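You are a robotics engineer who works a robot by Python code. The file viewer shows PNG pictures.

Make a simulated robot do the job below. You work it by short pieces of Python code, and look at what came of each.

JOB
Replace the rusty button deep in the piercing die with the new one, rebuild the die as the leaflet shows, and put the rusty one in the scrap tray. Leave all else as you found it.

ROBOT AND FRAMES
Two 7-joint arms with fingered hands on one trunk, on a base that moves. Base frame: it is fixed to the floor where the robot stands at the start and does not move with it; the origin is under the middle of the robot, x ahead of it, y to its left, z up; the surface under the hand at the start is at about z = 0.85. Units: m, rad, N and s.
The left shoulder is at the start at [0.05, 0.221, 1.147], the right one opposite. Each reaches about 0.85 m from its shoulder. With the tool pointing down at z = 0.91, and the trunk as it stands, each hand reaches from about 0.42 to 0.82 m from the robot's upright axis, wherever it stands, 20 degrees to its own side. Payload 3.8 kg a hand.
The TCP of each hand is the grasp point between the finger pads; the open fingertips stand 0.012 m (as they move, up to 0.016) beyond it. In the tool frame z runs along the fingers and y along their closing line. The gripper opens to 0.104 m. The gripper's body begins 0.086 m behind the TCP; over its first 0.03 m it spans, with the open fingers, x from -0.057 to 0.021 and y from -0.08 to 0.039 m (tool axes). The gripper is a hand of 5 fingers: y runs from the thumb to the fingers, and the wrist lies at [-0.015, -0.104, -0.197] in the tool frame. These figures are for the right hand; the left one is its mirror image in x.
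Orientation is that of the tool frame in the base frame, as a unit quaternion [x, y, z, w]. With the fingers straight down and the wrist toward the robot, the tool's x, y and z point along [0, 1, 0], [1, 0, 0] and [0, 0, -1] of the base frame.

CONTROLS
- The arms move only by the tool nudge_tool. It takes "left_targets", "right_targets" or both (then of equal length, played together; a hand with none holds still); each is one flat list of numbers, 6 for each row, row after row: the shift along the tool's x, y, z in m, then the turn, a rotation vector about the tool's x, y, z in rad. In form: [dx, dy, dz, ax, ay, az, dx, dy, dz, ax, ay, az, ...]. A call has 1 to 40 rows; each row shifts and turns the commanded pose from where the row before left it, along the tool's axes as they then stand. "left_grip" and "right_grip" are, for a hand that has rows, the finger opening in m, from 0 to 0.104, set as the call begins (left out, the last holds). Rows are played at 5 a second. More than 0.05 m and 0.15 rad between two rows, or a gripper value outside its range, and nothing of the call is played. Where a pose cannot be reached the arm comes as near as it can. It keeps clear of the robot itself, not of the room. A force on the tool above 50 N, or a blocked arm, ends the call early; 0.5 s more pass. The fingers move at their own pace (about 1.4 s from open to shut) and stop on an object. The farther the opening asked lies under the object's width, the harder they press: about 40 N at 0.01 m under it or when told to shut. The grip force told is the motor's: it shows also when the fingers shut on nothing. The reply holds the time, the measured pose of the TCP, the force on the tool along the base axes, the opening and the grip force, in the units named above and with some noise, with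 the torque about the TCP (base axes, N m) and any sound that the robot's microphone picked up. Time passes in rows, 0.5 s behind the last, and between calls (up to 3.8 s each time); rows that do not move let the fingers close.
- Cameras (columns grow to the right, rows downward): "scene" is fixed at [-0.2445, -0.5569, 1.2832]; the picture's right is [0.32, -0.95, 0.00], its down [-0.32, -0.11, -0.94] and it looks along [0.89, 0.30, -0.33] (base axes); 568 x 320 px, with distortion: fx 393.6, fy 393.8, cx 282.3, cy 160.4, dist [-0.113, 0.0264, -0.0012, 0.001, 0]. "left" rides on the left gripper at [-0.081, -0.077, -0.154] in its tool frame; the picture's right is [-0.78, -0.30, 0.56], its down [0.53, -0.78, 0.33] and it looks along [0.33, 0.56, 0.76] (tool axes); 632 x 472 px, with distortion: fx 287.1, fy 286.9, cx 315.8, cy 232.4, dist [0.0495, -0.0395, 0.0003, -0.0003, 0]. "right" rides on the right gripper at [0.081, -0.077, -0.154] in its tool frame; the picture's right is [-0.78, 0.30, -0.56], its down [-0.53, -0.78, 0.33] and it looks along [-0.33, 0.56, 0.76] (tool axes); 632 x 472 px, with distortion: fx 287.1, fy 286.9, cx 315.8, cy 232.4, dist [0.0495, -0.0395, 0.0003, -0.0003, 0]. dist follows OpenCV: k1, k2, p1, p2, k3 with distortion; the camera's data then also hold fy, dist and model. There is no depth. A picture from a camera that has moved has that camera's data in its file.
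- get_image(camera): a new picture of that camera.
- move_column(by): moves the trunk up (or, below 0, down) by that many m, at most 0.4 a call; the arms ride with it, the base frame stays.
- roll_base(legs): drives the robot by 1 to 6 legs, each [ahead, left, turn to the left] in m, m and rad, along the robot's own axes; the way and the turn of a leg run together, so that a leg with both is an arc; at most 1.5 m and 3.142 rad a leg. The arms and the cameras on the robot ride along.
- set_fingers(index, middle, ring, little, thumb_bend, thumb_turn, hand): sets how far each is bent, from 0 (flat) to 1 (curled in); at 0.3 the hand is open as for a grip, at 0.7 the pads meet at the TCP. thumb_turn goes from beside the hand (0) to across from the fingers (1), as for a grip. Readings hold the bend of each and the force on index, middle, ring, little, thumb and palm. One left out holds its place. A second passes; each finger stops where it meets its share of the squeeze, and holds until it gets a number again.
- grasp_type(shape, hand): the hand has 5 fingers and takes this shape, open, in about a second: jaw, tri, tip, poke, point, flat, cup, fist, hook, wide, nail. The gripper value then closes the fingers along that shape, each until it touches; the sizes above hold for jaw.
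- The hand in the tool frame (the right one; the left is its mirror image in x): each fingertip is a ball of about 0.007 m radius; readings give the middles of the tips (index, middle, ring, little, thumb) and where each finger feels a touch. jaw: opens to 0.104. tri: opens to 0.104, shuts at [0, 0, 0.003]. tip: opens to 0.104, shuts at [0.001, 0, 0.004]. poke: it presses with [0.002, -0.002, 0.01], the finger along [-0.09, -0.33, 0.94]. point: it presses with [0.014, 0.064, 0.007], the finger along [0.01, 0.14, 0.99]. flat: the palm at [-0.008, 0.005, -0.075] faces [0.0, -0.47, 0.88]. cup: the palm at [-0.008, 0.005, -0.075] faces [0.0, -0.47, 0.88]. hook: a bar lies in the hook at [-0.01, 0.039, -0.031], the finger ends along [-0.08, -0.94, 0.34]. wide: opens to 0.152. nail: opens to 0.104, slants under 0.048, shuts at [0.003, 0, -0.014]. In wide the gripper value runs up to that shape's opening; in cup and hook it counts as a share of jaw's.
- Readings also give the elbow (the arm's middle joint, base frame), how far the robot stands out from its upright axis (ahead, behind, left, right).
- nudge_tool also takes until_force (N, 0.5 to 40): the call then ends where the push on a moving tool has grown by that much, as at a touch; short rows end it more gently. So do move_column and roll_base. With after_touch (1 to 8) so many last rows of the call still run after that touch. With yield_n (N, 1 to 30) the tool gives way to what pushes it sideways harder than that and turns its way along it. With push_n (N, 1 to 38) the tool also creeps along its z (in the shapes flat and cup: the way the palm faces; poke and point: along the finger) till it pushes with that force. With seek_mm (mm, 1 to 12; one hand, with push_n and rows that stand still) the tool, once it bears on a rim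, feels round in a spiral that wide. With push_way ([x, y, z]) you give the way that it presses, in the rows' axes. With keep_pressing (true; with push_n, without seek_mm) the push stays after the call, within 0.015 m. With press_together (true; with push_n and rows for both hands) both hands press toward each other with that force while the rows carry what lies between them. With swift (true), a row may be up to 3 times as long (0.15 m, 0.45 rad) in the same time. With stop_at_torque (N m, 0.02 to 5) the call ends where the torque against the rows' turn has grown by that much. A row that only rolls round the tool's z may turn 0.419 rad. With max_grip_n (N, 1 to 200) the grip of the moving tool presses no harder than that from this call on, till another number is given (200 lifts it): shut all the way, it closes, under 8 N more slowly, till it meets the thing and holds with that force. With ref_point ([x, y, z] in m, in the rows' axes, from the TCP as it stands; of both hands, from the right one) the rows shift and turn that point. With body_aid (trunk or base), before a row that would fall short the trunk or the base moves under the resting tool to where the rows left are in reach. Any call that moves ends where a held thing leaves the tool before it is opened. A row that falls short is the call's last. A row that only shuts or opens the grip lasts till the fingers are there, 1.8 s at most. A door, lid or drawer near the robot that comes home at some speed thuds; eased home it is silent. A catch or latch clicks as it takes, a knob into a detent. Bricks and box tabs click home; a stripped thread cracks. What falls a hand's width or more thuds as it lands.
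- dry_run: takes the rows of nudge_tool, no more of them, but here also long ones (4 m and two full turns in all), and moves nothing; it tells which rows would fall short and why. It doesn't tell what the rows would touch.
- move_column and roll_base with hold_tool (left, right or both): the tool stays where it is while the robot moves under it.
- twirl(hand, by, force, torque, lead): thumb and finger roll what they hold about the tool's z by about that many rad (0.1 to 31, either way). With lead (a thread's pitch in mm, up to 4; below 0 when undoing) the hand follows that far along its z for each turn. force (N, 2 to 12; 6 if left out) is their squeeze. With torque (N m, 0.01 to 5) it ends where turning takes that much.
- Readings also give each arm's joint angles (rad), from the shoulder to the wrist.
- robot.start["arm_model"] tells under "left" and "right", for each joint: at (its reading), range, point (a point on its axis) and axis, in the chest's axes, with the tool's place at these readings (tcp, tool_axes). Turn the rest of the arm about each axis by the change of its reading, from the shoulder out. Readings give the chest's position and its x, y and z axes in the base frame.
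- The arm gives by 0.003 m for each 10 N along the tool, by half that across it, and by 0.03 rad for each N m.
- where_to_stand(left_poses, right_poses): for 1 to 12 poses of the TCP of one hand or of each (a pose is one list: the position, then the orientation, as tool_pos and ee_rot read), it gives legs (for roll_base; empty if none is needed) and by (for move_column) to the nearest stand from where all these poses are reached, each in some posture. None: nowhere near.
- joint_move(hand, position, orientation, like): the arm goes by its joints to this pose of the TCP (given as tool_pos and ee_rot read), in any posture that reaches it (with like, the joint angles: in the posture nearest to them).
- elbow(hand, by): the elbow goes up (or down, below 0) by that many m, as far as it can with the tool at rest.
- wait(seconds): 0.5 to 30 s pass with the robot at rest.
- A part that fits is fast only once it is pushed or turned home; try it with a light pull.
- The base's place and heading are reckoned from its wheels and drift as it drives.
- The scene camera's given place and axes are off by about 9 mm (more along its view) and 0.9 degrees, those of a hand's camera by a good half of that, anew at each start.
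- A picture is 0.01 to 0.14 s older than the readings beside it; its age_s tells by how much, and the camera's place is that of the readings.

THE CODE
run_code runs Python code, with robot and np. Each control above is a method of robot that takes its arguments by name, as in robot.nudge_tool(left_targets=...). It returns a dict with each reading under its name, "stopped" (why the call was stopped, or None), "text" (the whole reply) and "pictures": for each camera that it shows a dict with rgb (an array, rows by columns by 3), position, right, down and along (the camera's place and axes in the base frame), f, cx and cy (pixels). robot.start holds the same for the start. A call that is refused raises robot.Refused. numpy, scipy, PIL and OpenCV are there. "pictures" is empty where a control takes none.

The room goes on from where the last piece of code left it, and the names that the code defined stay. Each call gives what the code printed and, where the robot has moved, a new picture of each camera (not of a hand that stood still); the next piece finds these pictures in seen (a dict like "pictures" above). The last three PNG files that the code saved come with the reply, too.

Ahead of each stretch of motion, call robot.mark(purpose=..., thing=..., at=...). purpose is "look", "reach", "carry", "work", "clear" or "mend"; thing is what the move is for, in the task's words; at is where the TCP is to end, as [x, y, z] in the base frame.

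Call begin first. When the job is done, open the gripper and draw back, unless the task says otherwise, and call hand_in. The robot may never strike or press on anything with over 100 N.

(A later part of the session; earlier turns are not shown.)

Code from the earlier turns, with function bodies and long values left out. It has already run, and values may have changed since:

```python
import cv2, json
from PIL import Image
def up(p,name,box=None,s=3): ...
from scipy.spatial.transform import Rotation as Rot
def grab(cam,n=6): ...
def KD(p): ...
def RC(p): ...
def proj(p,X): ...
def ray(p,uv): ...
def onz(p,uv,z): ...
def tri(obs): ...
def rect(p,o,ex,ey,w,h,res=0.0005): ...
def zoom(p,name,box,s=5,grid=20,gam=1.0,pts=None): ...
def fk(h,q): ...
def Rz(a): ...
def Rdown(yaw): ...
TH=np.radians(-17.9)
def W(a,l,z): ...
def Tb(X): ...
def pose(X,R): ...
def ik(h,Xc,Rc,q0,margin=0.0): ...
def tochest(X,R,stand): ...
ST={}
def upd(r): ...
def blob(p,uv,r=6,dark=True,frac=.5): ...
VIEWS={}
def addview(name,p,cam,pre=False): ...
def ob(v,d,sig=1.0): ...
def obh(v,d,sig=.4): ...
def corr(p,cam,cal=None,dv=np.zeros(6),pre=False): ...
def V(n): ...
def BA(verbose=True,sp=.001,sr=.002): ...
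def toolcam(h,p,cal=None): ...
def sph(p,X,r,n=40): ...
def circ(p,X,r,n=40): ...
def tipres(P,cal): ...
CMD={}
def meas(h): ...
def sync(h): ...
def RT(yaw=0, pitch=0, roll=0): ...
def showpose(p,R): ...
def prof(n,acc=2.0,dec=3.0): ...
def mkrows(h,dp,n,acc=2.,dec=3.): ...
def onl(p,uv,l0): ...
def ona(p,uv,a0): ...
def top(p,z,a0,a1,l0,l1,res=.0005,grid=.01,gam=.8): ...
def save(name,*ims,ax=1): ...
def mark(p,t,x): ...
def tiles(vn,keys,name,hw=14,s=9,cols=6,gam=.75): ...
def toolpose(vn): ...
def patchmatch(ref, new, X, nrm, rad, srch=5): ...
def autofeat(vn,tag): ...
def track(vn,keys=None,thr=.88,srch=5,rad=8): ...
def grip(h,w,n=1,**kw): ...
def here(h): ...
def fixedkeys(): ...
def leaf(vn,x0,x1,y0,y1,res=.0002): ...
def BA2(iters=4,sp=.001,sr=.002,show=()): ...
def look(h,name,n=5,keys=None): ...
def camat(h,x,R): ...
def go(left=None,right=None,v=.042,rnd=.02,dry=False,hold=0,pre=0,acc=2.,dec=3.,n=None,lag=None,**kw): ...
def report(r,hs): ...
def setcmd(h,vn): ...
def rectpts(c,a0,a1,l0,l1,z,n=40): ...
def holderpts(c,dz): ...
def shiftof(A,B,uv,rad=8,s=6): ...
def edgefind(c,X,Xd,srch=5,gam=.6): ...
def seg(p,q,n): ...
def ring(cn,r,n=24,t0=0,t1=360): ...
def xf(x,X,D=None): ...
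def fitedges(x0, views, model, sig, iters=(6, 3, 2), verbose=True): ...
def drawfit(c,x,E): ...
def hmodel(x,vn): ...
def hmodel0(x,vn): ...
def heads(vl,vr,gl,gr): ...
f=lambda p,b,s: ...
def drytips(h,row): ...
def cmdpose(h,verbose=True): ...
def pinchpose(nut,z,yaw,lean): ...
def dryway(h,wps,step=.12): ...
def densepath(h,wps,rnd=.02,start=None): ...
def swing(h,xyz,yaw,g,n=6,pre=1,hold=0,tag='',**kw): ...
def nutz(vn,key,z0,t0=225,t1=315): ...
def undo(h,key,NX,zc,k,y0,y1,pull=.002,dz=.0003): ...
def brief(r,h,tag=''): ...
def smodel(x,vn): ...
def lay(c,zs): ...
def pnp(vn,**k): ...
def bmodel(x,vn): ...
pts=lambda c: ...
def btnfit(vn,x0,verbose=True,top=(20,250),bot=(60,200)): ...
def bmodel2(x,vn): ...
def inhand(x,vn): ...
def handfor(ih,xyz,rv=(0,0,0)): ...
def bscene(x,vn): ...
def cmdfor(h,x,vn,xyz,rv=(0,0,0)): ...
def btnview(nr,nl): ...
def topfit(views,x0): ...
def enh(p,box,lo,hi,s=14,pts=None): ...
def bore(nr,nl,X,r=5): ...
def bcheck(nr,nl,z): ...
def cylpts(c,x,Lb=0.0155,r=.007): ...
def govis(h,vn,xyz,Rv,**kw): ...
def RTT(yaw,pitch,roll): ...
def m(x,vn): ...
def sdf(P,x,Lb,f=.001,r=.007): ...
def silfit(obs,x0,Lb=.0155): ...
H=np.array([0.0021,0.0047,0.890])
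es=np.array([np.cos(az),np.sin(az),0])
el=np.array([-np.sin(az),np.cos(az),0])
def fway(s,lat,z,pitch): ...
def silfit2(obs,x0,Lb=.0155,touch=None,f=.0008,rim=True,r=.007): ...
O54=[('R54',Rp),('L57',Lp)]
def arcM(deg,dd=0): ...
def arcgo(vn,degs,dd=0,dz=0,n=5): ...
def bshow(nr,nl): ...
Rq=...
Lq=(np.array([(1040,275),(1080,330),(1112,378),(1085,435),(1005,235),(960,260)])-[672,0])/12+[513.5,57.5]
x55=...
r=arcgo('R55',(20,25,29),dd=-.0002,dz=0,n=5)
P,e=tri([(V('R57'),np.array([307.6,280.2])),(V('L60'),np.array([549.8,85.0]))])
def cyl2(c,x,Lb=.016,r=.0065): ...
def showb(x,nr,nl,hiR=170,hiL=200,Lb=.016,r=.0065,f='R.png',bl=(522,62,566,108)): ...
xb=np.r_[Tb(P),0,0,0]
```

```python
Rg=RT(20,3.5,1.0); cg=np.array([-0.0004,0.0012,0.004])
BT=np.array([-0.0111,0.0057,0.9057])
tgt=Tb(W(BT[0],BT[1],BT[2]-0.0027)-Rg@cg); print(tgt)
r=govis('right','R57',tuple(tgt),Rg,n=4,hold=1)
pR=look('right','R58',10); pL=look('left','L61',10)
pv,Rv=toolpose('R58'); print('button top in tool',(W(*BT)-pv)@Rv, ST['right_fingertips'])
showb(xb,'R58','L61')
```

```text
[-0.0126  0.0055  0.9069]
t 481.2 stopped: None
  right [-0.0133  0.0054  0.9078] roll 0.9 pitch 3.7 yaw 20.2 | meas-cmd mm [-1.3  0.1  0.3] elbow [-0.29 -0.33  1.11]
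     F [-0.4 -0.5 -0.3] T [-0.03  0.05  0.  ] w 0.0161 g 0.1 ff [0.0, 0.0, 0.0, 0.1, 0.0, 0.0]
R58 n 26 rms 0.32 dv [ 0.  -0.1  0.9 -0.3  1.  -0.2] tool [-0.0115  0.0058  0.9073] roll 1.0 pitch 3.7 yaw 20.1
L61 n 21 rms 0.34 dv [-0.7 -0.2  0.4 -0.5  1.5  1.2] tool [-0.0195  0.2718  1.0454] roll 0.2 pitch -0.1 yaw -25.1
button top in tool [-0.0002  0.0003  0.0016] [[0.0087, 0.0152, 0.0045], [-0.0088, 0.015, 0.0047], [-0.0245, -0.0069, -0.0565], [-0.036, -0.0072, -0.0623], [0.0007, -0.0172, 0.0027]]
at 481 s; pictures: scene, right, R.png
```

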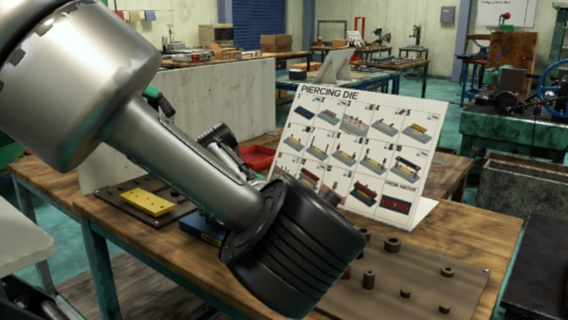

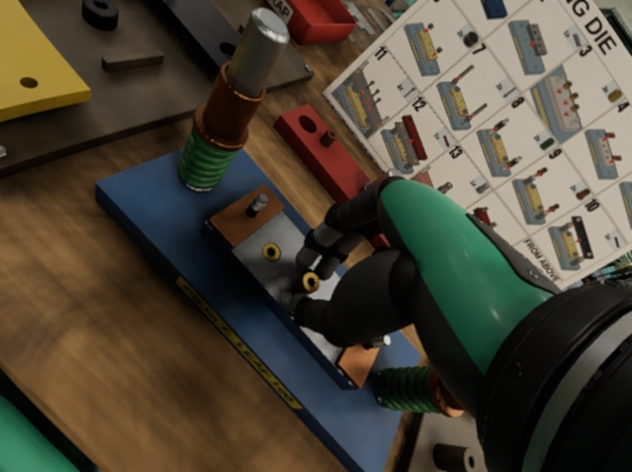

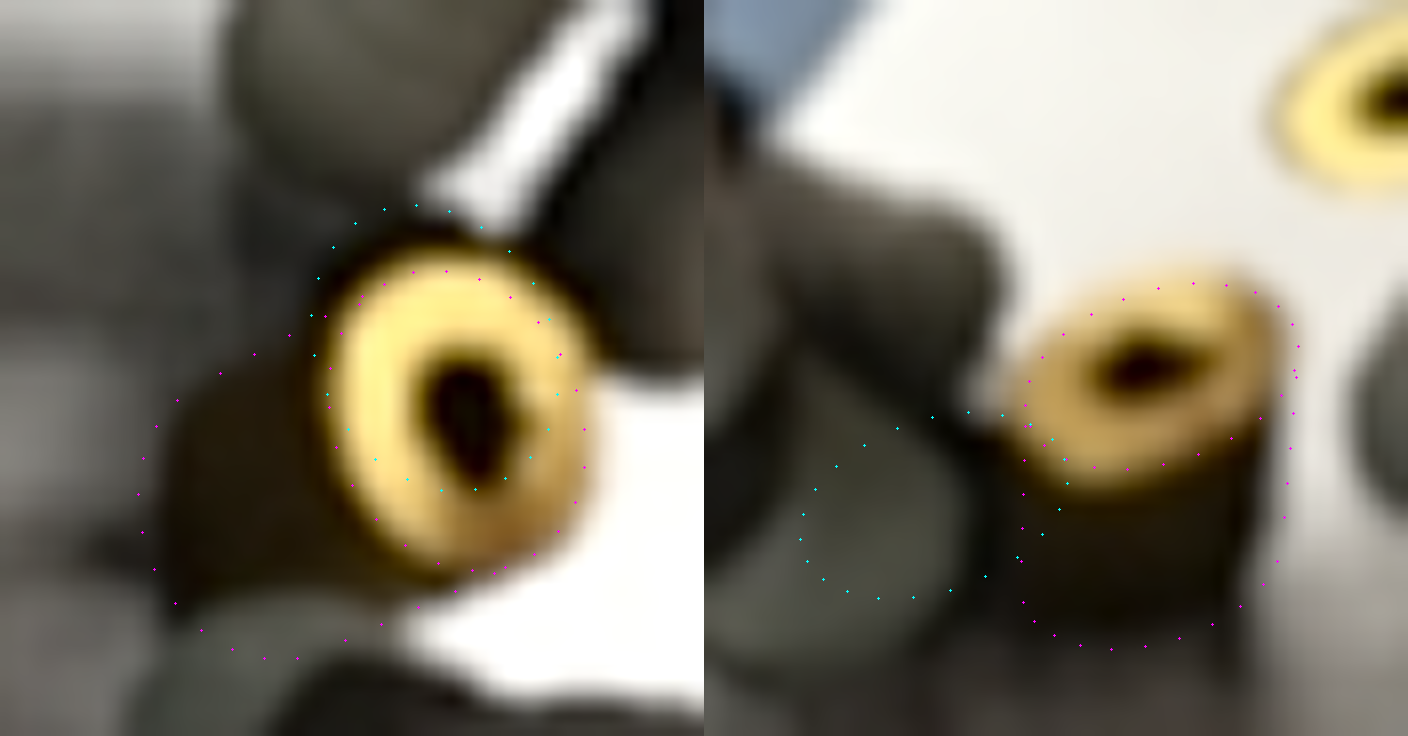

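```python
r=grip('right',0.0,1,max_grip_n=4.5)
pR=look('right','R59',12); pL=look('left','L62',12)
showb(xb,'R59','L62')
bore('R58','L61',BT); bore('R59','L62',BT)
```

```text
t 482.1 stopped: None
   right_mean force : [ 0.13 -0.27  0.35]
   right_touch : [[0.0048, 0.0051, 0.0036], [-0.0052, 0.0052, 0.0042], None, None, [-0.0004, -0.0047, 0.0036]]
  right [-0.0133  0.0055  0.9079] roll 0.7 pitch 3.7 yaw 20.2 | meas-cmd mm [-1.3  0.2  0.4] elbow [-0.29 -0.33  1.11]
     F [ 0.2 -0.4 -0.2] T [ 0.01  0.   -0.01] w 0.0044 g 3.1 ff [1.3, 1.9, 0.1, 0.2, 2.8, 0.0]
     tips [[0.0086, 0.0092, 0.0031], [-0.0092, 0.0101, 0.0033], [-0.0245, -0.0069, -0.0565], [-0.036, -0.0072, -0.0623], [-0.0001, -0.0114, 0.0029]]
R59 n 27 rms 0.32 dv [ 0.3  0.1  0.8  0.1  0.5 -0.5] tool [-0.0116  0.0056  0.9075] roll 1.0 pitch 3.7 yaw 20.1
L62 n 21 rms 0.36 dv [-0.6 -0.2  0.4 -0.4  1.4  1.3] tool [-0.0194  0.2718  1.0452] roll 0.2 pitch -0.1 yaw -25.1
R58 L61 [-0.01    0.0048  0.9049] [array([ 0.1, -0. ]), array([0. , 0.1])] [array([311. , 282.1]), array([549.2,  84.7])]
R59 L62 [-0.0096  0.0049  0.9047] [array([-0.2,  0. ]), array([-0.1, -0.1])] [array([311.1, 281.5]), array([548.9,  84.9])]
at 482 s; pictures: scene, right, R.png
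```

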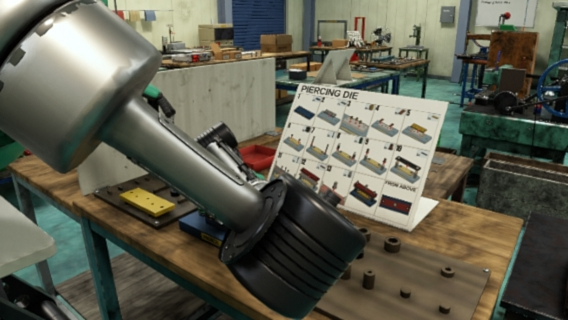

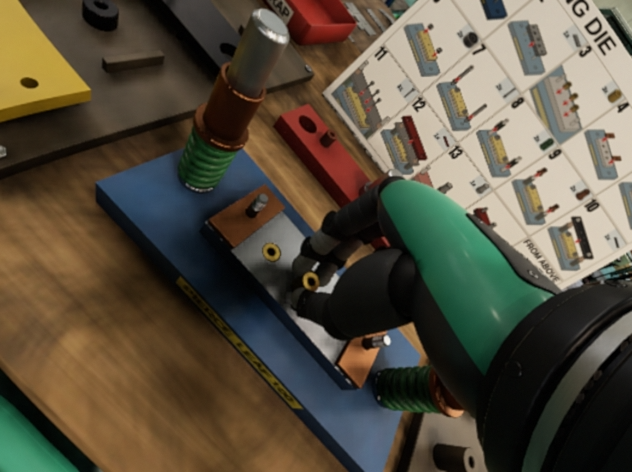

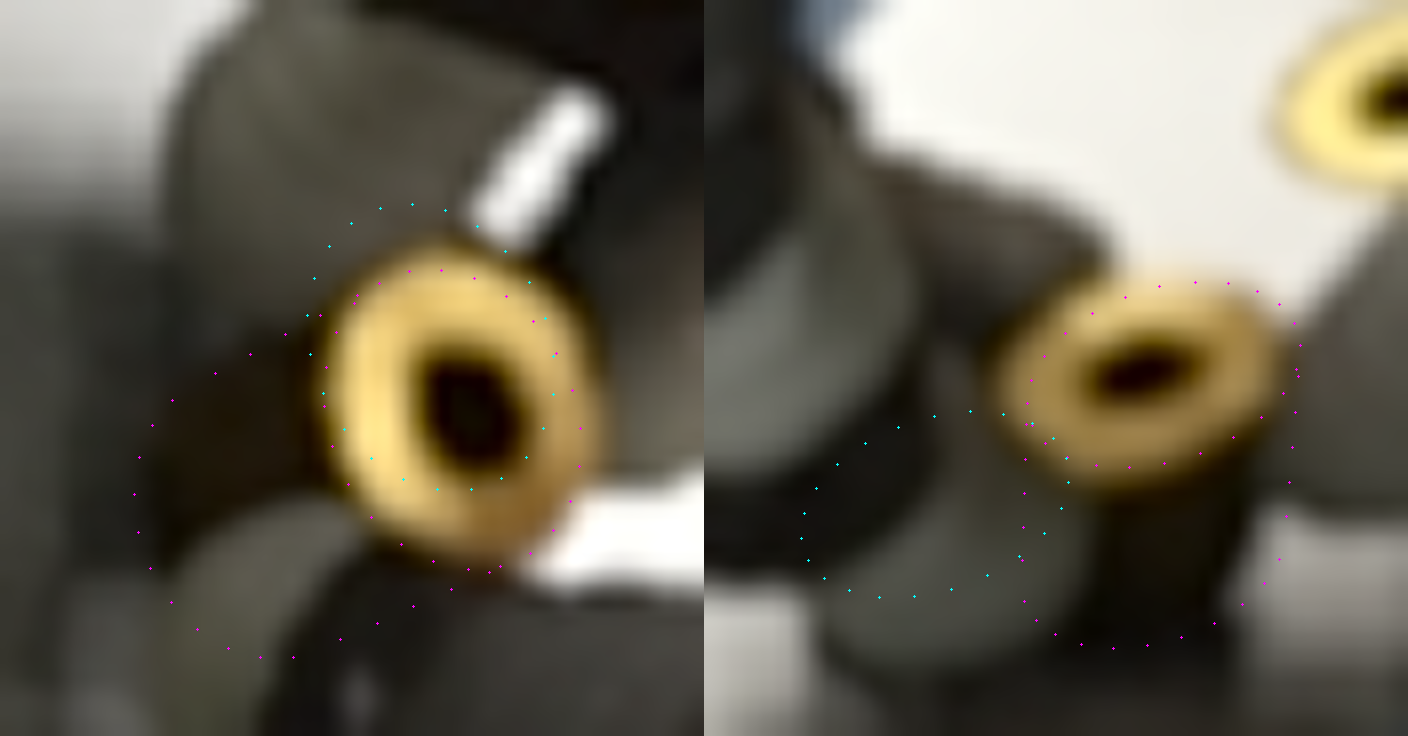

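```python
q=np.array(here('right'))
mark('carry','new button',tuple(q+[0.0118,-0.0002,-0.003]))
r=go(right=[(tuple(q+[0.002,0,0.002]),None),(tuple(q+[0.0117,-0.0002,0.002]),None)],n=4,rnd=.001,hold=1)
pR=look('right','R60',12); pL=look('left','L63',12)
b=bore('R60','L63',(0.002,0.0047,0.907)); bore('R60','L63',(-0.008,0.0378,0.89))
showb(np.r_[b,0,0,0],'R60','L63',bl=(514,58,558,104))
a1=enh(VIEWS['R59']['p'],(282,260,326,302),0,90,14); a2=enh(VIEWS['R60']['p'],(282,260,326,302),0,90,14); Image.fromarray(np.hstack([a1,a2])).save('L.png')
```

```text
t 483.3 stopped: None
   right_touch : [[0.0053, 0.0051, 0.0039], [-0.0054, 0.0058, 0.0042], None, None, [-0.0002, -0.0055, 0.0038]]
  right [0.0001 0.0046 0.9086] roll 0.7 pitch 3.7 yaw 20.2 | meas-cmd mm [ 0.4 -0.4 -0.9] elbow [-0.28 -0.33  1.11]
     F [ 0.1 -0.2  0.5] T [-0.01  0.02 -0.01] w 0.0042 g 3.7 ff [2.0, 2.5, 0.0, 0.0, 3.3, 0.0]
R60 n 26 rms 0.30 dv [-0.5  1.  -0.7  0.9 -0.7 -1.3] tool [0.0002 0.0052 0.9094] roll 0.9 pitch 3.7 yaw 20.1
L63 n 20 rms 0.33 dv [-1.  -0.   0.2 -0.1  2.2  1.1] tool [-0.0194  0.272   1.0454] roll 0.2 pitch -0.1 yaw -25.1
R60 L63 [0.0022 0.0049 0.9073] [array([ 0.1, -0. ]), array([0. , 0.1])] [array([311.1, 280.8]), array([535.6,  81. ])]
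R60 L63 [-0.0079  0.0379  0.89  ] [array([ 0.4, -0.2]), array([0.2, 0.2])] [array([258.4, 261.8]), array([525.6, 122.6])]
at 483 s; pictures: scene, right, R.png, L.png
```

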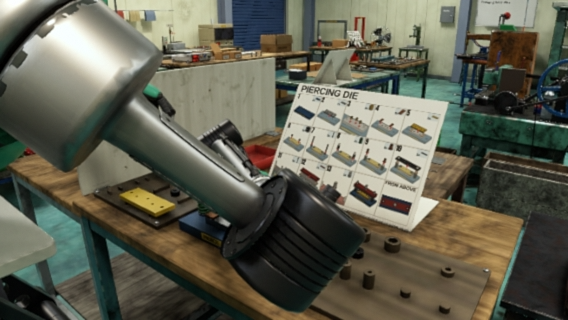

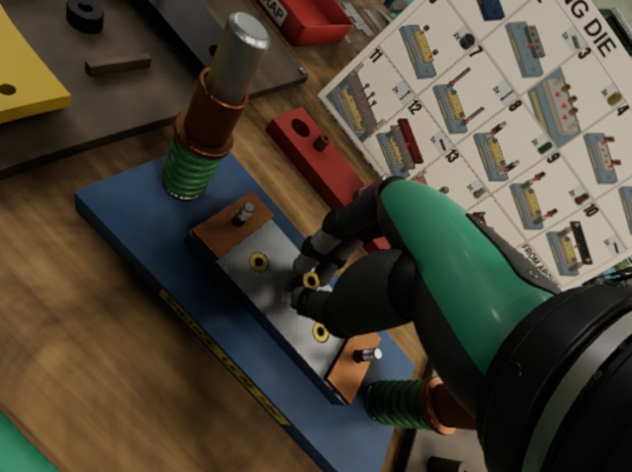

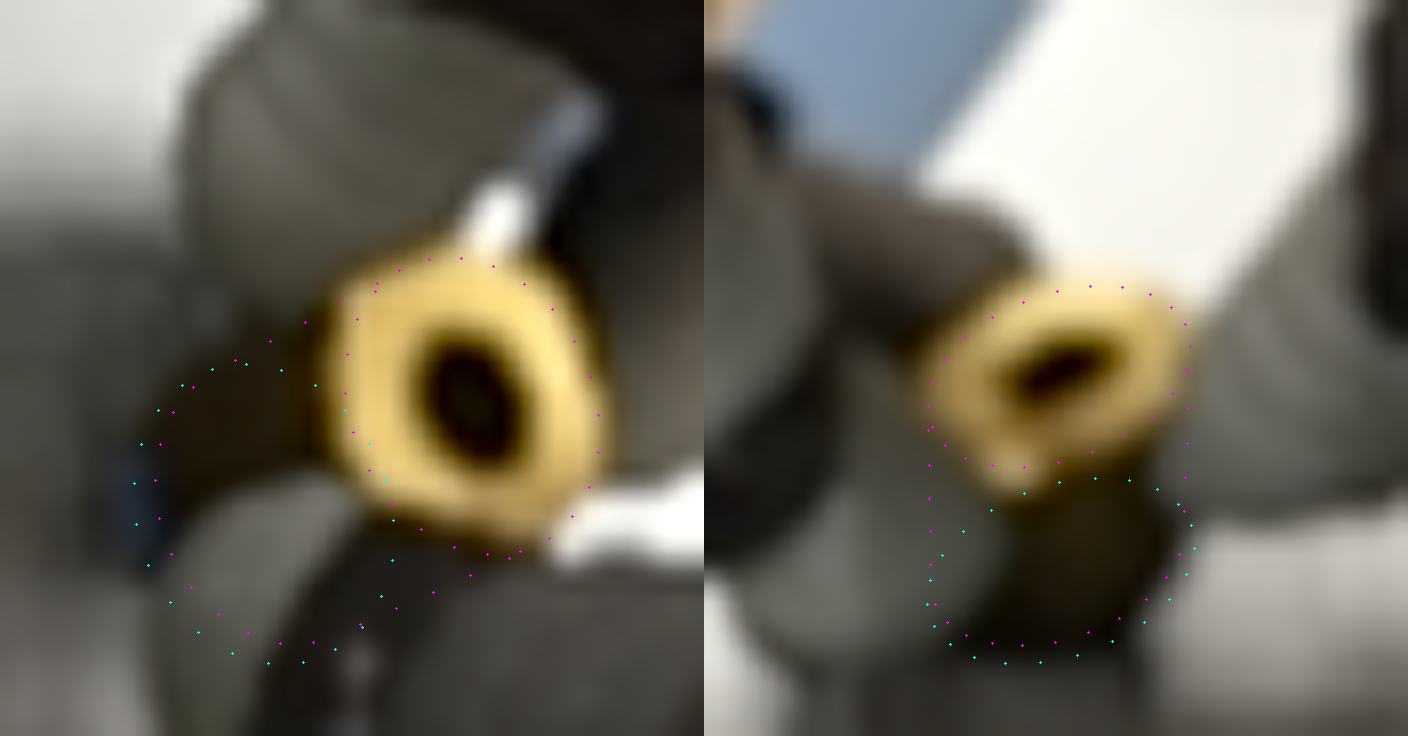

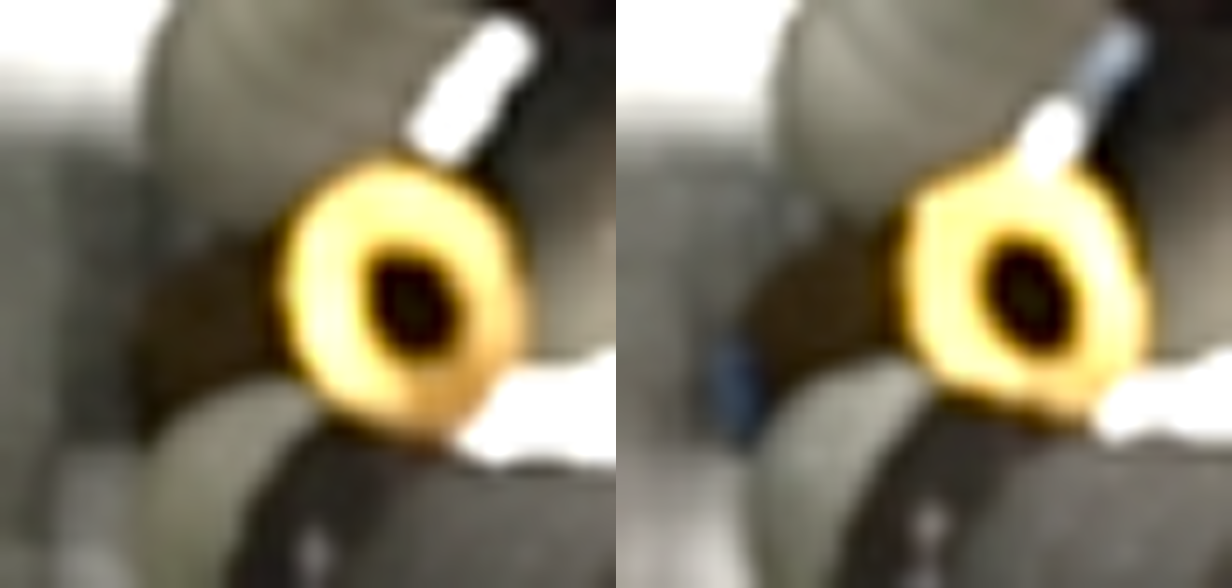

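```python
q=np.array(here('right'))
r=go(right=[(tuple(q+[0,0,-0.0055]),None)],n=5,hold=1,until_force=2.5)
pR=look('right','R61',12); pL=look('left','L64',12)
zt=Tb(toolpose('R61')[0])[2]-0.002
b=bore('R61','L64',(0.002,0.0047,zt)); bore('R61','L64',(-0.008,0.0378,0.89))
showb(np.r_[b,0,0,0],'R61','L64',bl=(514,58,558,104))
```

```text
t 484.9 stopped: stopped in row 5 (right hand): the force on the tool changed by as much as was asked; the commanded pose now lies on the row's line, as far along as the tool got
   right_touch : [[0.0056, 0.0051, 0.0042], [-0.0048, 0.006, 0.0035], None, None, [-0.0001, -0.005, 0.0034]]
  right [-0.0004  0.0038  0.9059] roll 0.7 pitch 3.7 yaw 20.2 | meas-cmd mm [-0.1 -1.3  1.9] elbow [-0.28 -0.33  1.11]
     F [ 0.1 -0.9  0.9] T [-0.01  0.01 -0.01] w 0.0048 g 3.8 ff [2.1, 3.2, 0.1, 0.1, 4.0, 0.0]
R61 n 27 rms 0.33 dv [ 0.2  0.6  1.3  0.4 -0.2  0. ] tool [-0.0001  0.0054  0.9058] roll 0.9 pitch 3.8 yaw 20.1
L64 n 20 rms 0.33 dv [-1.  -0.1  0.3 -0.1  2.2  1.1] tool [-0.0195  0.272   1.0454] roll 0.2 pitch -0.1 yaw -25.1
R61 L64 [0.0019 0.0049 0.9047] [array([ 0.2, -0.1]), array([0.1, 0.1])] [array([312. , 280.7]), array([535.8,  82.9])]
R61 L64 [-0.0073  0.0378  0.889 ] [array([ 0.5, -0.2]), array([0.2, 0.3])] [array([261.1, 260.2]), array([525. , 122.9])]
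at 485 s; pictures: scene, right, R.png
```

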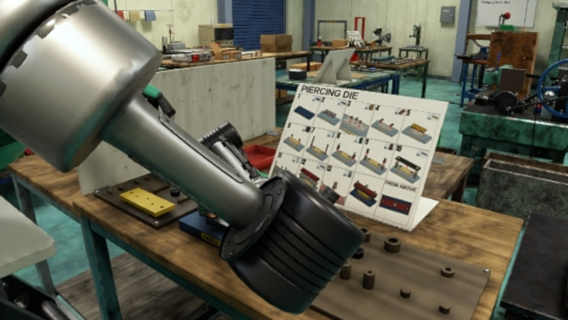

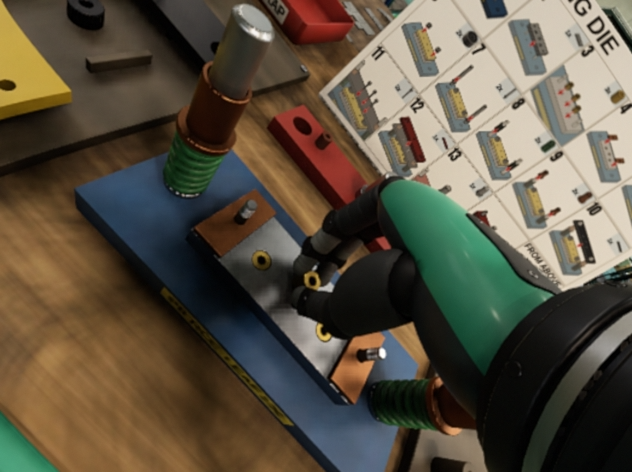

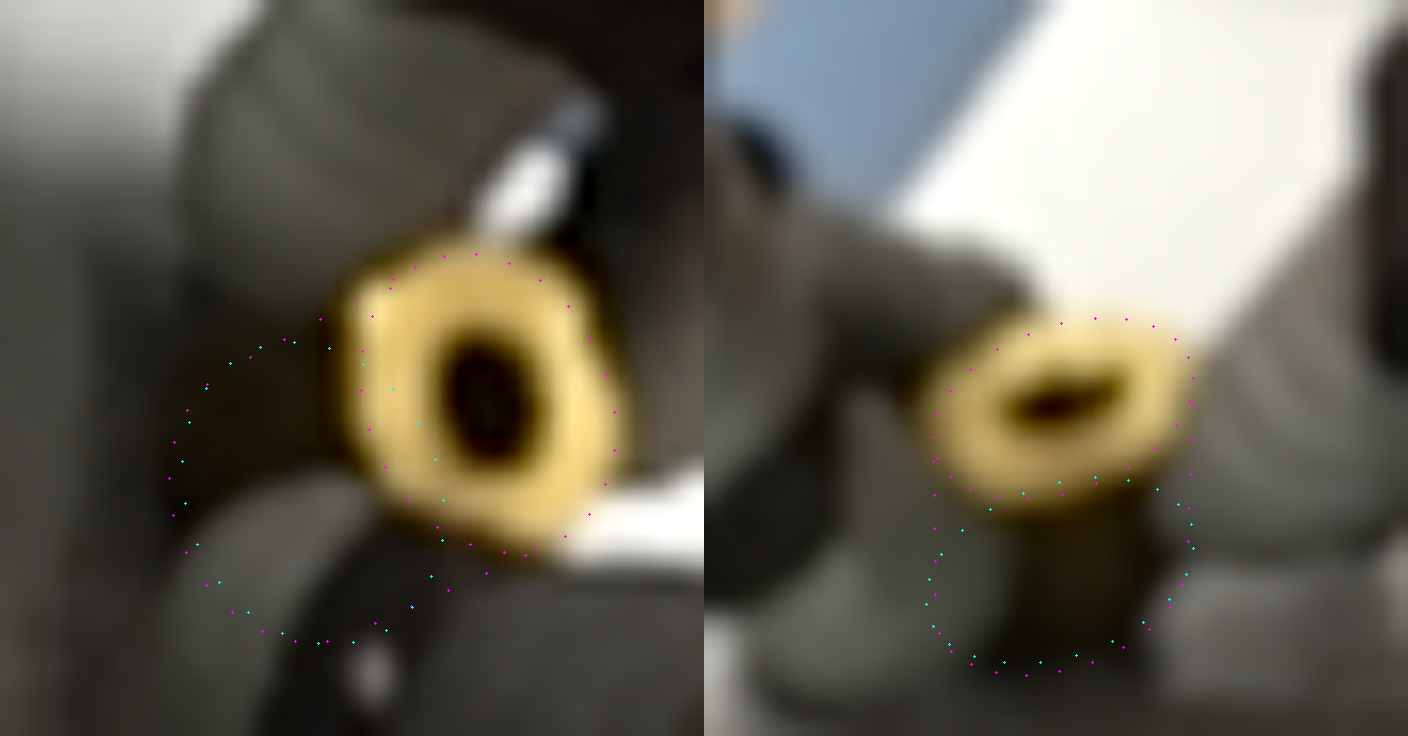

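```python
mark('work','new button',tuple(np.array(here('right'))+[0,0,-0.002]))
CMD['right']=cmdpose('right')
pv,Rv=toolpose('R61'); pc,Rc=CMD['right']
bc=(W(0.0019,0.0049,0.890)-pv)@Rv; print('bottom in tool',bc)
def bway(s,z,tilt,lat=0):
    dR=Rz(TH)@Rot.from_rotvec(el*np.radians(tilt)).as_matrix()@Rz(-TH); R=dR@Rv
    p=W(*(H+es*s+el*lat+[0,0,z]))-R@bc
    return (tuple(Tb(p+pc-pv)),dR@Rc)
w=[bway(-.0005,.0013,3),bway(-.0015,.0013,7),bway(-.0013,-.0008,7),bway(.0003,-.0012,7),bway(.0014,-.0018,7)]
print([np.round(k[0],4) for k in w])
r=go(right=w,n=10,rnd=.0003,acc=1,dec=1,hold=1)
def bstate(nr,nl,X):
    pR=look('right',nr,12); pL=look('left',nl,12)
    b=bore(nr,nl,X); p2,R2=toolpose(nr); Bc=Tb(p2+R2@bc)-H
    print('top s,lat,z',np.round([(b-H)@es,(b-H)@el,b[2]-.89],4),'rigid bottom',np.round([Bc@es,Bc@el,Bc[2]],4))
    n=b+[0,0,.0005]-(H+[0,0,b[2]-.89-.015]); n/=np.linalg.norm(n); rv=np.cross([0,0,1],n)
    showb(np.r_[b,rv],nr,nl,bl=(514,58,558,104)); return b
b=bstate('R62','L65',(0.005,0.0057,0.9035))
```

```text
right cmd [-0.0015  0.0047  0.9058] roll 0.8 pitch 3.5 yaw 20.1 | meas [-0.0004  0.0038  0.9059] roll 0.7 pitch 3.7 yaw 20.2 [1.0001 0.9998 1.    ]
bottom in tool [-0.0014  0.0007  0.0159]
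[array([-0.001 ,  0.0046,  0.9072]), array([-0.0009,  0.0047,  0.9072]), array([-0.0007,  0.0047,  0.9051]), array([0.0008, 0.0053, 0.9047]), array([0.0018, 0.0057, 0.9041])]
t 487.4 stopped: None
   right_touch : [[0.0041, 0.0054, 0.0041], [-0.0047, 0.006, 0.0038], None, None, [0.0003, -0.0066, 0.0029]]
  right [0.0021 0.0043 0.9059] roll 0.7 pitch -3.4 yaw 20.1 | meas-cmd mm [ 0.2 -1.3  1.8] elbow [-0.26 -0.32  1.11]
     F [-0.8 -2.1  2.5] T [-0.03  0.02  0.01] w 0.0053 g 4.6 ff [1.7, 3.0, 0.0, 0.0, 5.4, 0.0]
R62 n 23 rms 0.26 dv [-0.7 -0.3  0.1  1.1  0.1 -0.6] tool [0.0025 0.0055 0.9054] roll 0.9 pitch -3.4 yaw 20.1
L65 n 19 rms 0.30 dv [-1.  -0.2 -0.1 -0.8  2.   1.6] tool [-0.0198  0.2717  1.0459] roll 0.3 pitch -0.1 yaw -25.1
R62 L65 [0.005  0.0042 0.9034] [array([ 0.2, -0.1]), array([0.1, 0.1])] [array([312.6, 281.1]), array([532.4,  82.9])]
top s,lat,z [ 0.0025 -0.0015  0.0134] rigid bottom [ 0.0003 -0.0006 -0.0005]
at 487 s; pictures: scene, right, R.png
```

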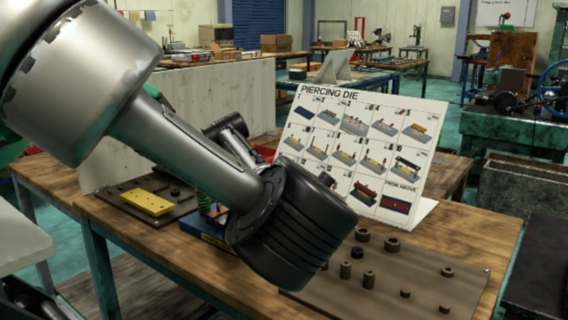

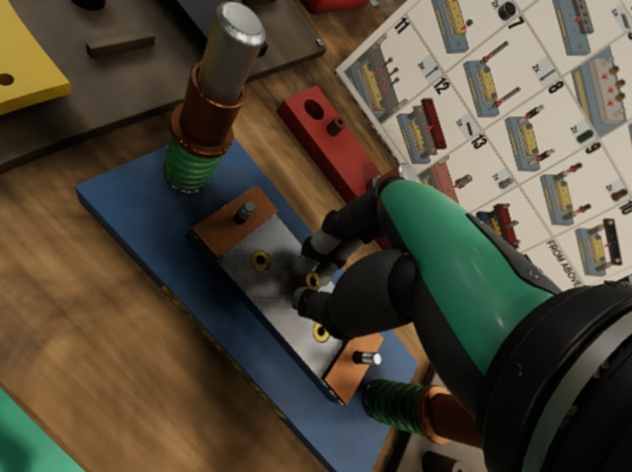

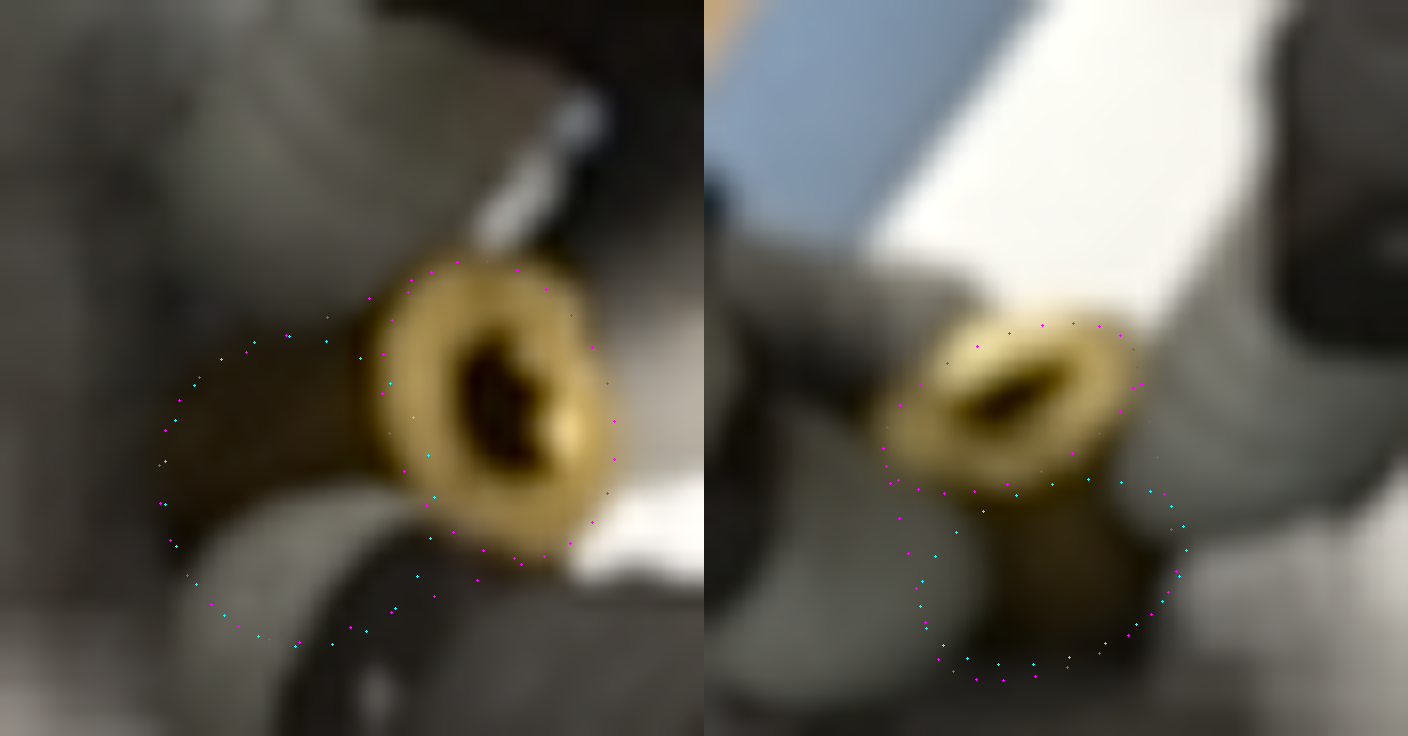

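```python
pv,Rv=toolpose('R62'); pc,Rc=CMD['right']
piv=W(*(H+[0,0,-.001]))
def rotabout(rv_tab,dz,piv,pv,pc,Rc):
    dR=Rz(TH)@Rot.from_rotvec(rv_tab).as_matrix()@Rz(-TH); p=piv+dR@(pv-piv)+[0,0,dz]
    return (tuple(Tb(p+pc-pv)),dR@Rc)
rv=-el*np.radians(9.5)-es*np.radians(4.5)
print('top would go to',np.round(Rot.from_rotvec(rv).apply(b-H+[0,0,.001]),4))
w=[rotabout(rv*.5,-.0003,piv,pv,pc,Rc),rotabout(rv,-.0008,piv,pv,pc,Rc)]
r=go(right=w,n=6,rnd=.0003,acc=1,dec=1.5,hold=1)
b=bstate('R63','L66',(0.0022,0.0047,0.903))
```

```text
top would go to [ 0.0002 -0.0003  0.0146]
t 488.9 stopped: None
   right_touch : [[0.0043, 0.0046, 0.004], [-0.0066, 0.0056, 0.0029], None, None, [-0.0002, -0.0044, 0.0044]]
  right [-0.0006  0.0056  0.9049] roll -3.8 pitch 6.2 yaw 20.3 | meas-cmd mm [ 0.5 -0.4  1.8] elbow [-0.28 -0.32  1.1 ]
     F [ 0.5 -1.2  3.2] T [0.   0.03 0.03] w 0.0052 g 4.2 ff [2.4, 3.5, 0.0, 0.0, 5.5, 0.0]
R63 n 23 rms 0.26 dv [-0.9  0.2  0.2 -0.3  1.   0.9] tool [-0.0003  0.0067  0.905 ] roll -3.7 pitch 6.3 yaw 20.2
L66 n 19 rms 0.37 dv [-0.1 -0.5  0.9 -0.4  0.5  1.1] tool [-0.0195  0.2713  1.045 ] roll 0.3 pitch -0.0 yaw -25.0
R63 L66 [0.003  0.0055 0.9044] [array([ 0.2, -0. ]), array([0. , 0.2])] [array([313.6, 280. ]), array([534.4,  83.4])]
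top s,lat,z [0.0011 0.0005 0.0144] rigid bottom [ 0.0008  0.0002 -0.0006]
at 489 s; pictures: scene, right, R.png
```

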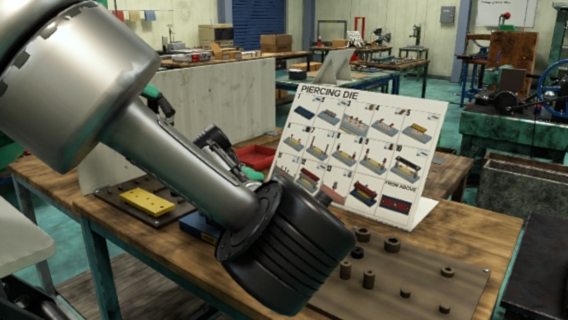

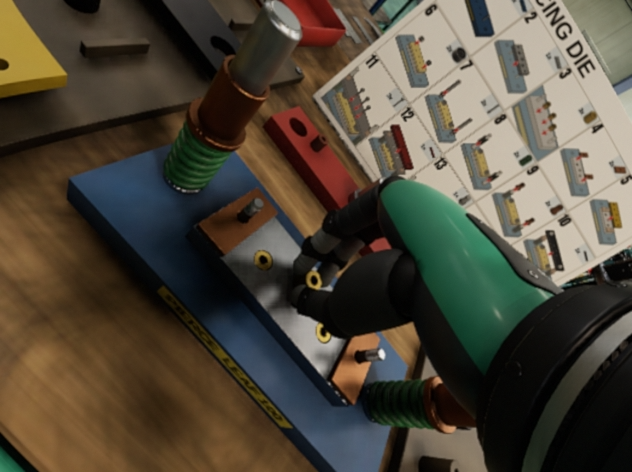

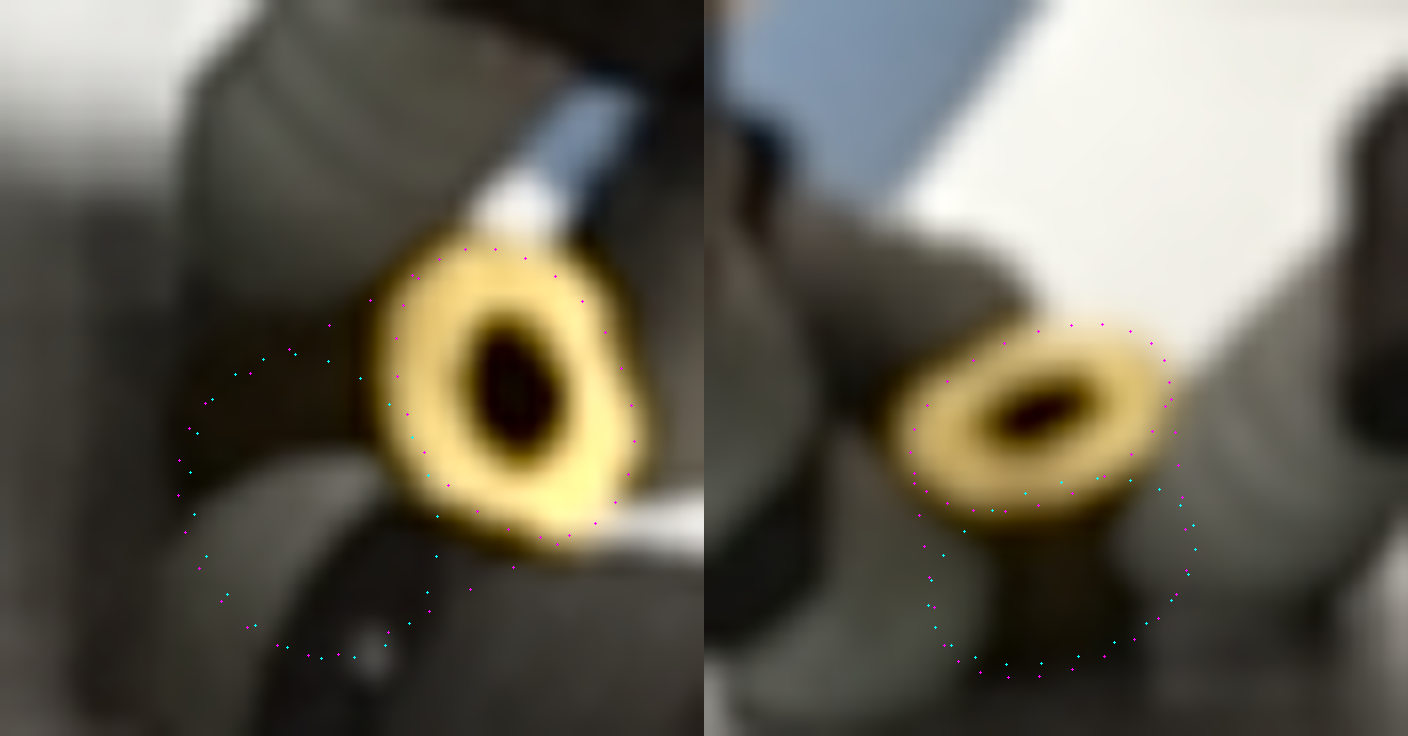

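```python
pR=look('right','R64',30); pL=look('left','L67',30)
def chroma(p,box,s=18,pts=None):
    x0,y0,x1,y1=box; f=p['f32'][y0:y1,x0:x1]; g=f.mean(2)
    a=np.clip(np.log(g/8+1e-3)/np.log(14),0,1)*255; a=np.dstack([a]*3)
    im=cv2.resize(a.astype(np.uint8),None,fx=s,fy=s,interpolation=cv2.INTER_CUBIC)
    if pts is not None:
        for u,v in pts: cv2.circle(im,(int((u-x0+.5)*s),int((v-y0+.5)*s)),1,(0,255,255),-1)
    return im
o=[]
for vn in('R58','R60','R61','R62','R64','R51'):
    c=V(vn); X=W(*H) if vn!='R58' else W(-0.0098,0.005,.89); u=proj(c,X[None])[0].astype(int)
    o.append(chroma(VIEWS[vn]['p'],(u[0]-16,u[1]-15,u[0]+10,u[1]+13),16,circ(c,X,.0069,30)))
Image.fromarray(np.vstack([np.hstack(o[:3]),np.hstack(o[3:])])).save('R.png')
o=[]
for vn in('L61','L46','L63','L64','L65','L67'):
    c=V(vn); X=W(*H) if vn!='L61' else W(-0.0098,0.005,.89); u=proj(c,X[None])[0].astype(int)
    o.append(chroma(VIEWS[vn]['p'],(u[0]-13,u[1]-12,u[0]+13,u[1]+13),16,circ(c,X,.0069,30)))
Image.fromarray(np.vstack([np.hstack(o[:3]),np.hstack(o[3:])])).save('L.png')
```

```text
R64 n 23 rms 0.24 dv [-0.9  0.2  0.2 -0.2  1.   1. ] tool [-0.0003  0.0067  0.9049] roll -3.7 pitch 6.3 yaw 20.2
L67 n 19 rms 0.39 dv [-0.2 -0.6  0.8 -0.6  0.8  0.9] tool [-0.0196  0.2712  1.0451] roll 0.3 pitch -0.1 yaw -25.0
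at 489 s; pictures: R.png, L.png
```

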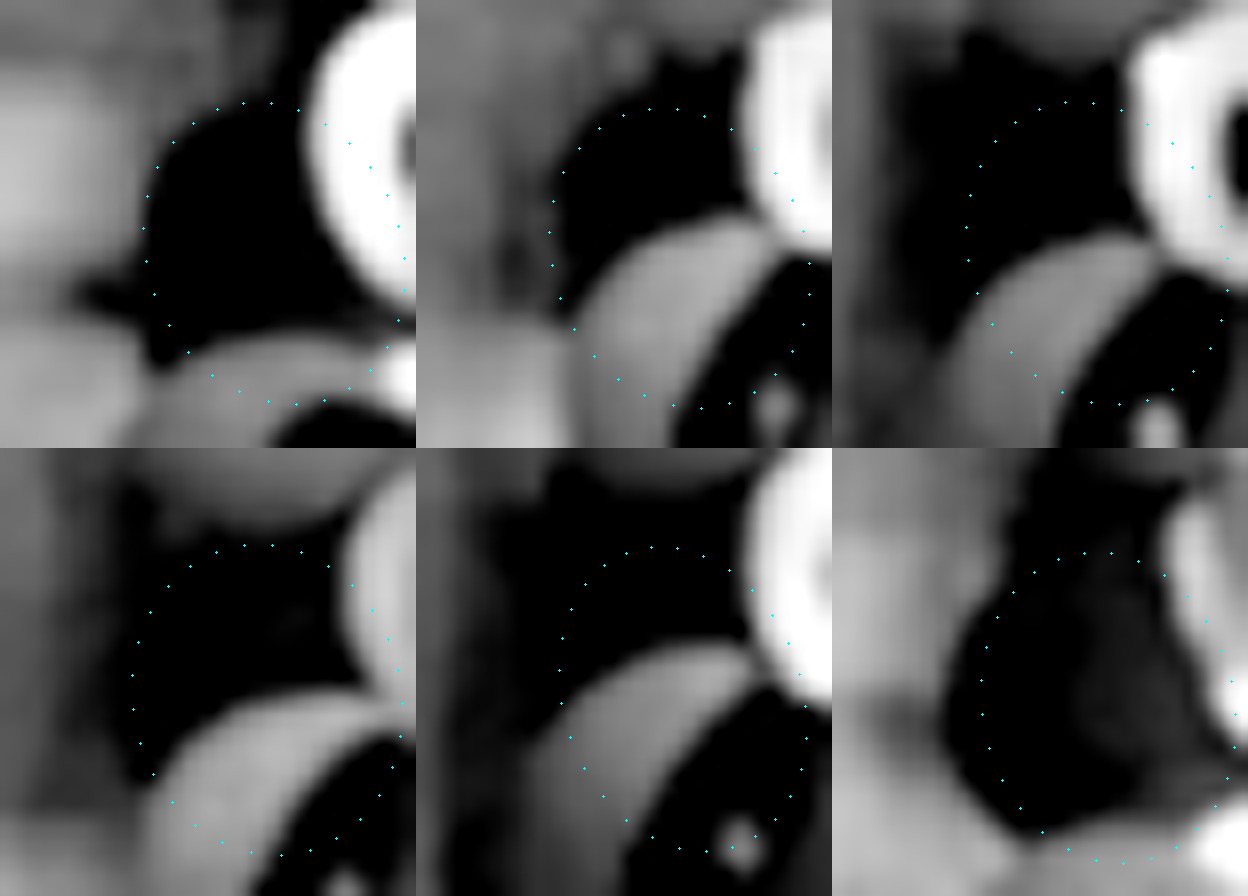

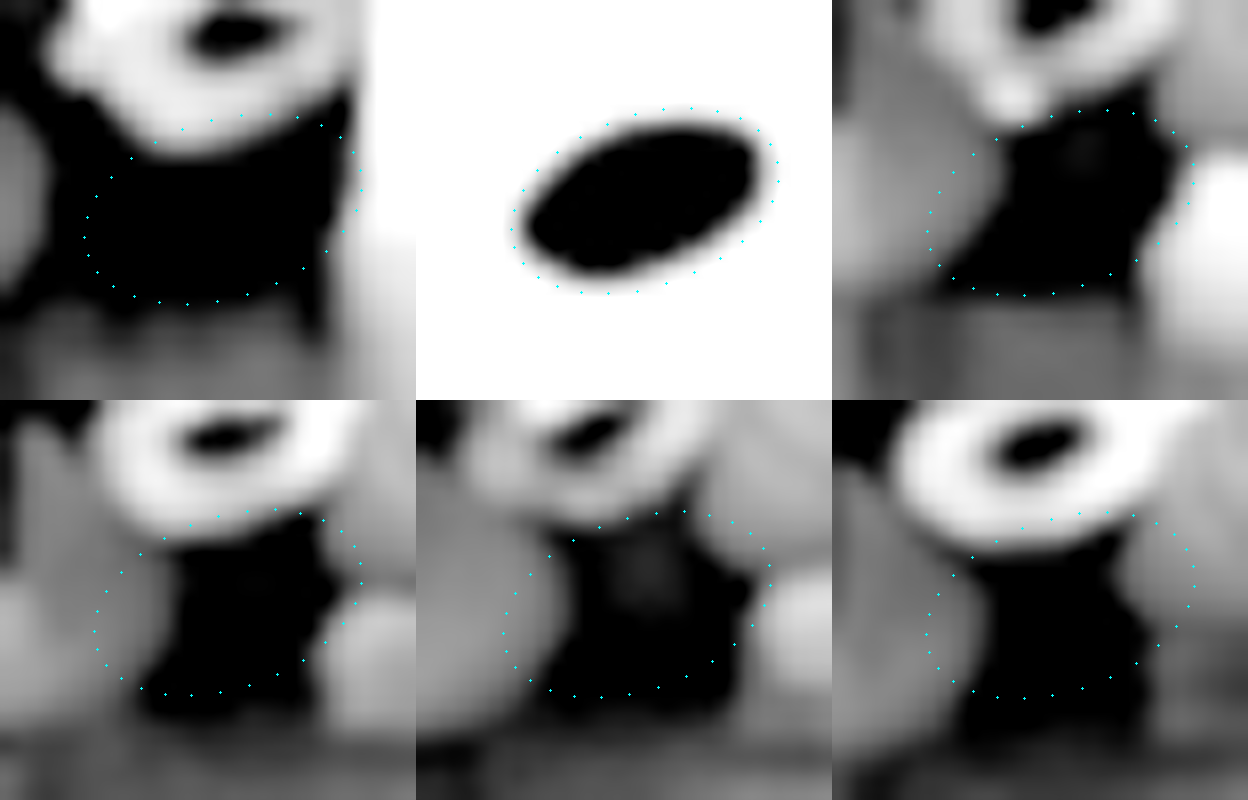

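```python
def chroma(p,box,s=18,pts=None):
    x0,y0,x1,y1=box; f=p['f32'][y0:y1,x0:x1]; a=f/45.
    a=np.clip(a,0,1)**.8*255
    im=cv2.resize(a.astype(np.uint8),None,fx=s,fy=s,interpolation=cv2.INTER_CUBIC)
    if pts is not None:
        for u,v in pts: cv2.circle(im,(int((u-x0+.5)*s),int((v-y0+.5)*s)),1,(0,255,255),-1)
    return im
o=[]
for vn in('R58','R60','R61','R62','R64','R59'):
    c=V(vn); X=W(*H) if vn not in('R58','R59') else W(-0.0098,0.005,.89); u=proj(c,X[None])[0].astype(int)
    o.append(chroma(VIEWS[vn]['p'],(u[0]-16,u[1]-15,u[0]+10,u[1]+13),16,circ(c,X,.0069,30)))
Image.fromarray(np.vstack([np.hstack(o[:3]),np.hstack(o[3:])])).save('R.png')
o=[]
for vn in('L61','L62','L63','L64','L65','L67'):
    c=V(vn); X=W(*H) if vn not in('L61','L62') else W(-0.0098,0.005,.89); u=proj(c,X[None])[0].astype(int)
    o.append(chroma(VIEWS[vn]['p'],(u[0]-13,u[1]-12,u[0]+13,u[1]+13),16,circ(c,X,.0069,30)))
Image.fromarray(np.vstack([np.hstack(o[:3]),np.hstack(o[3:])])).save('L.png')
```

```text
at 489 s; pictures: R.png, L.png
```

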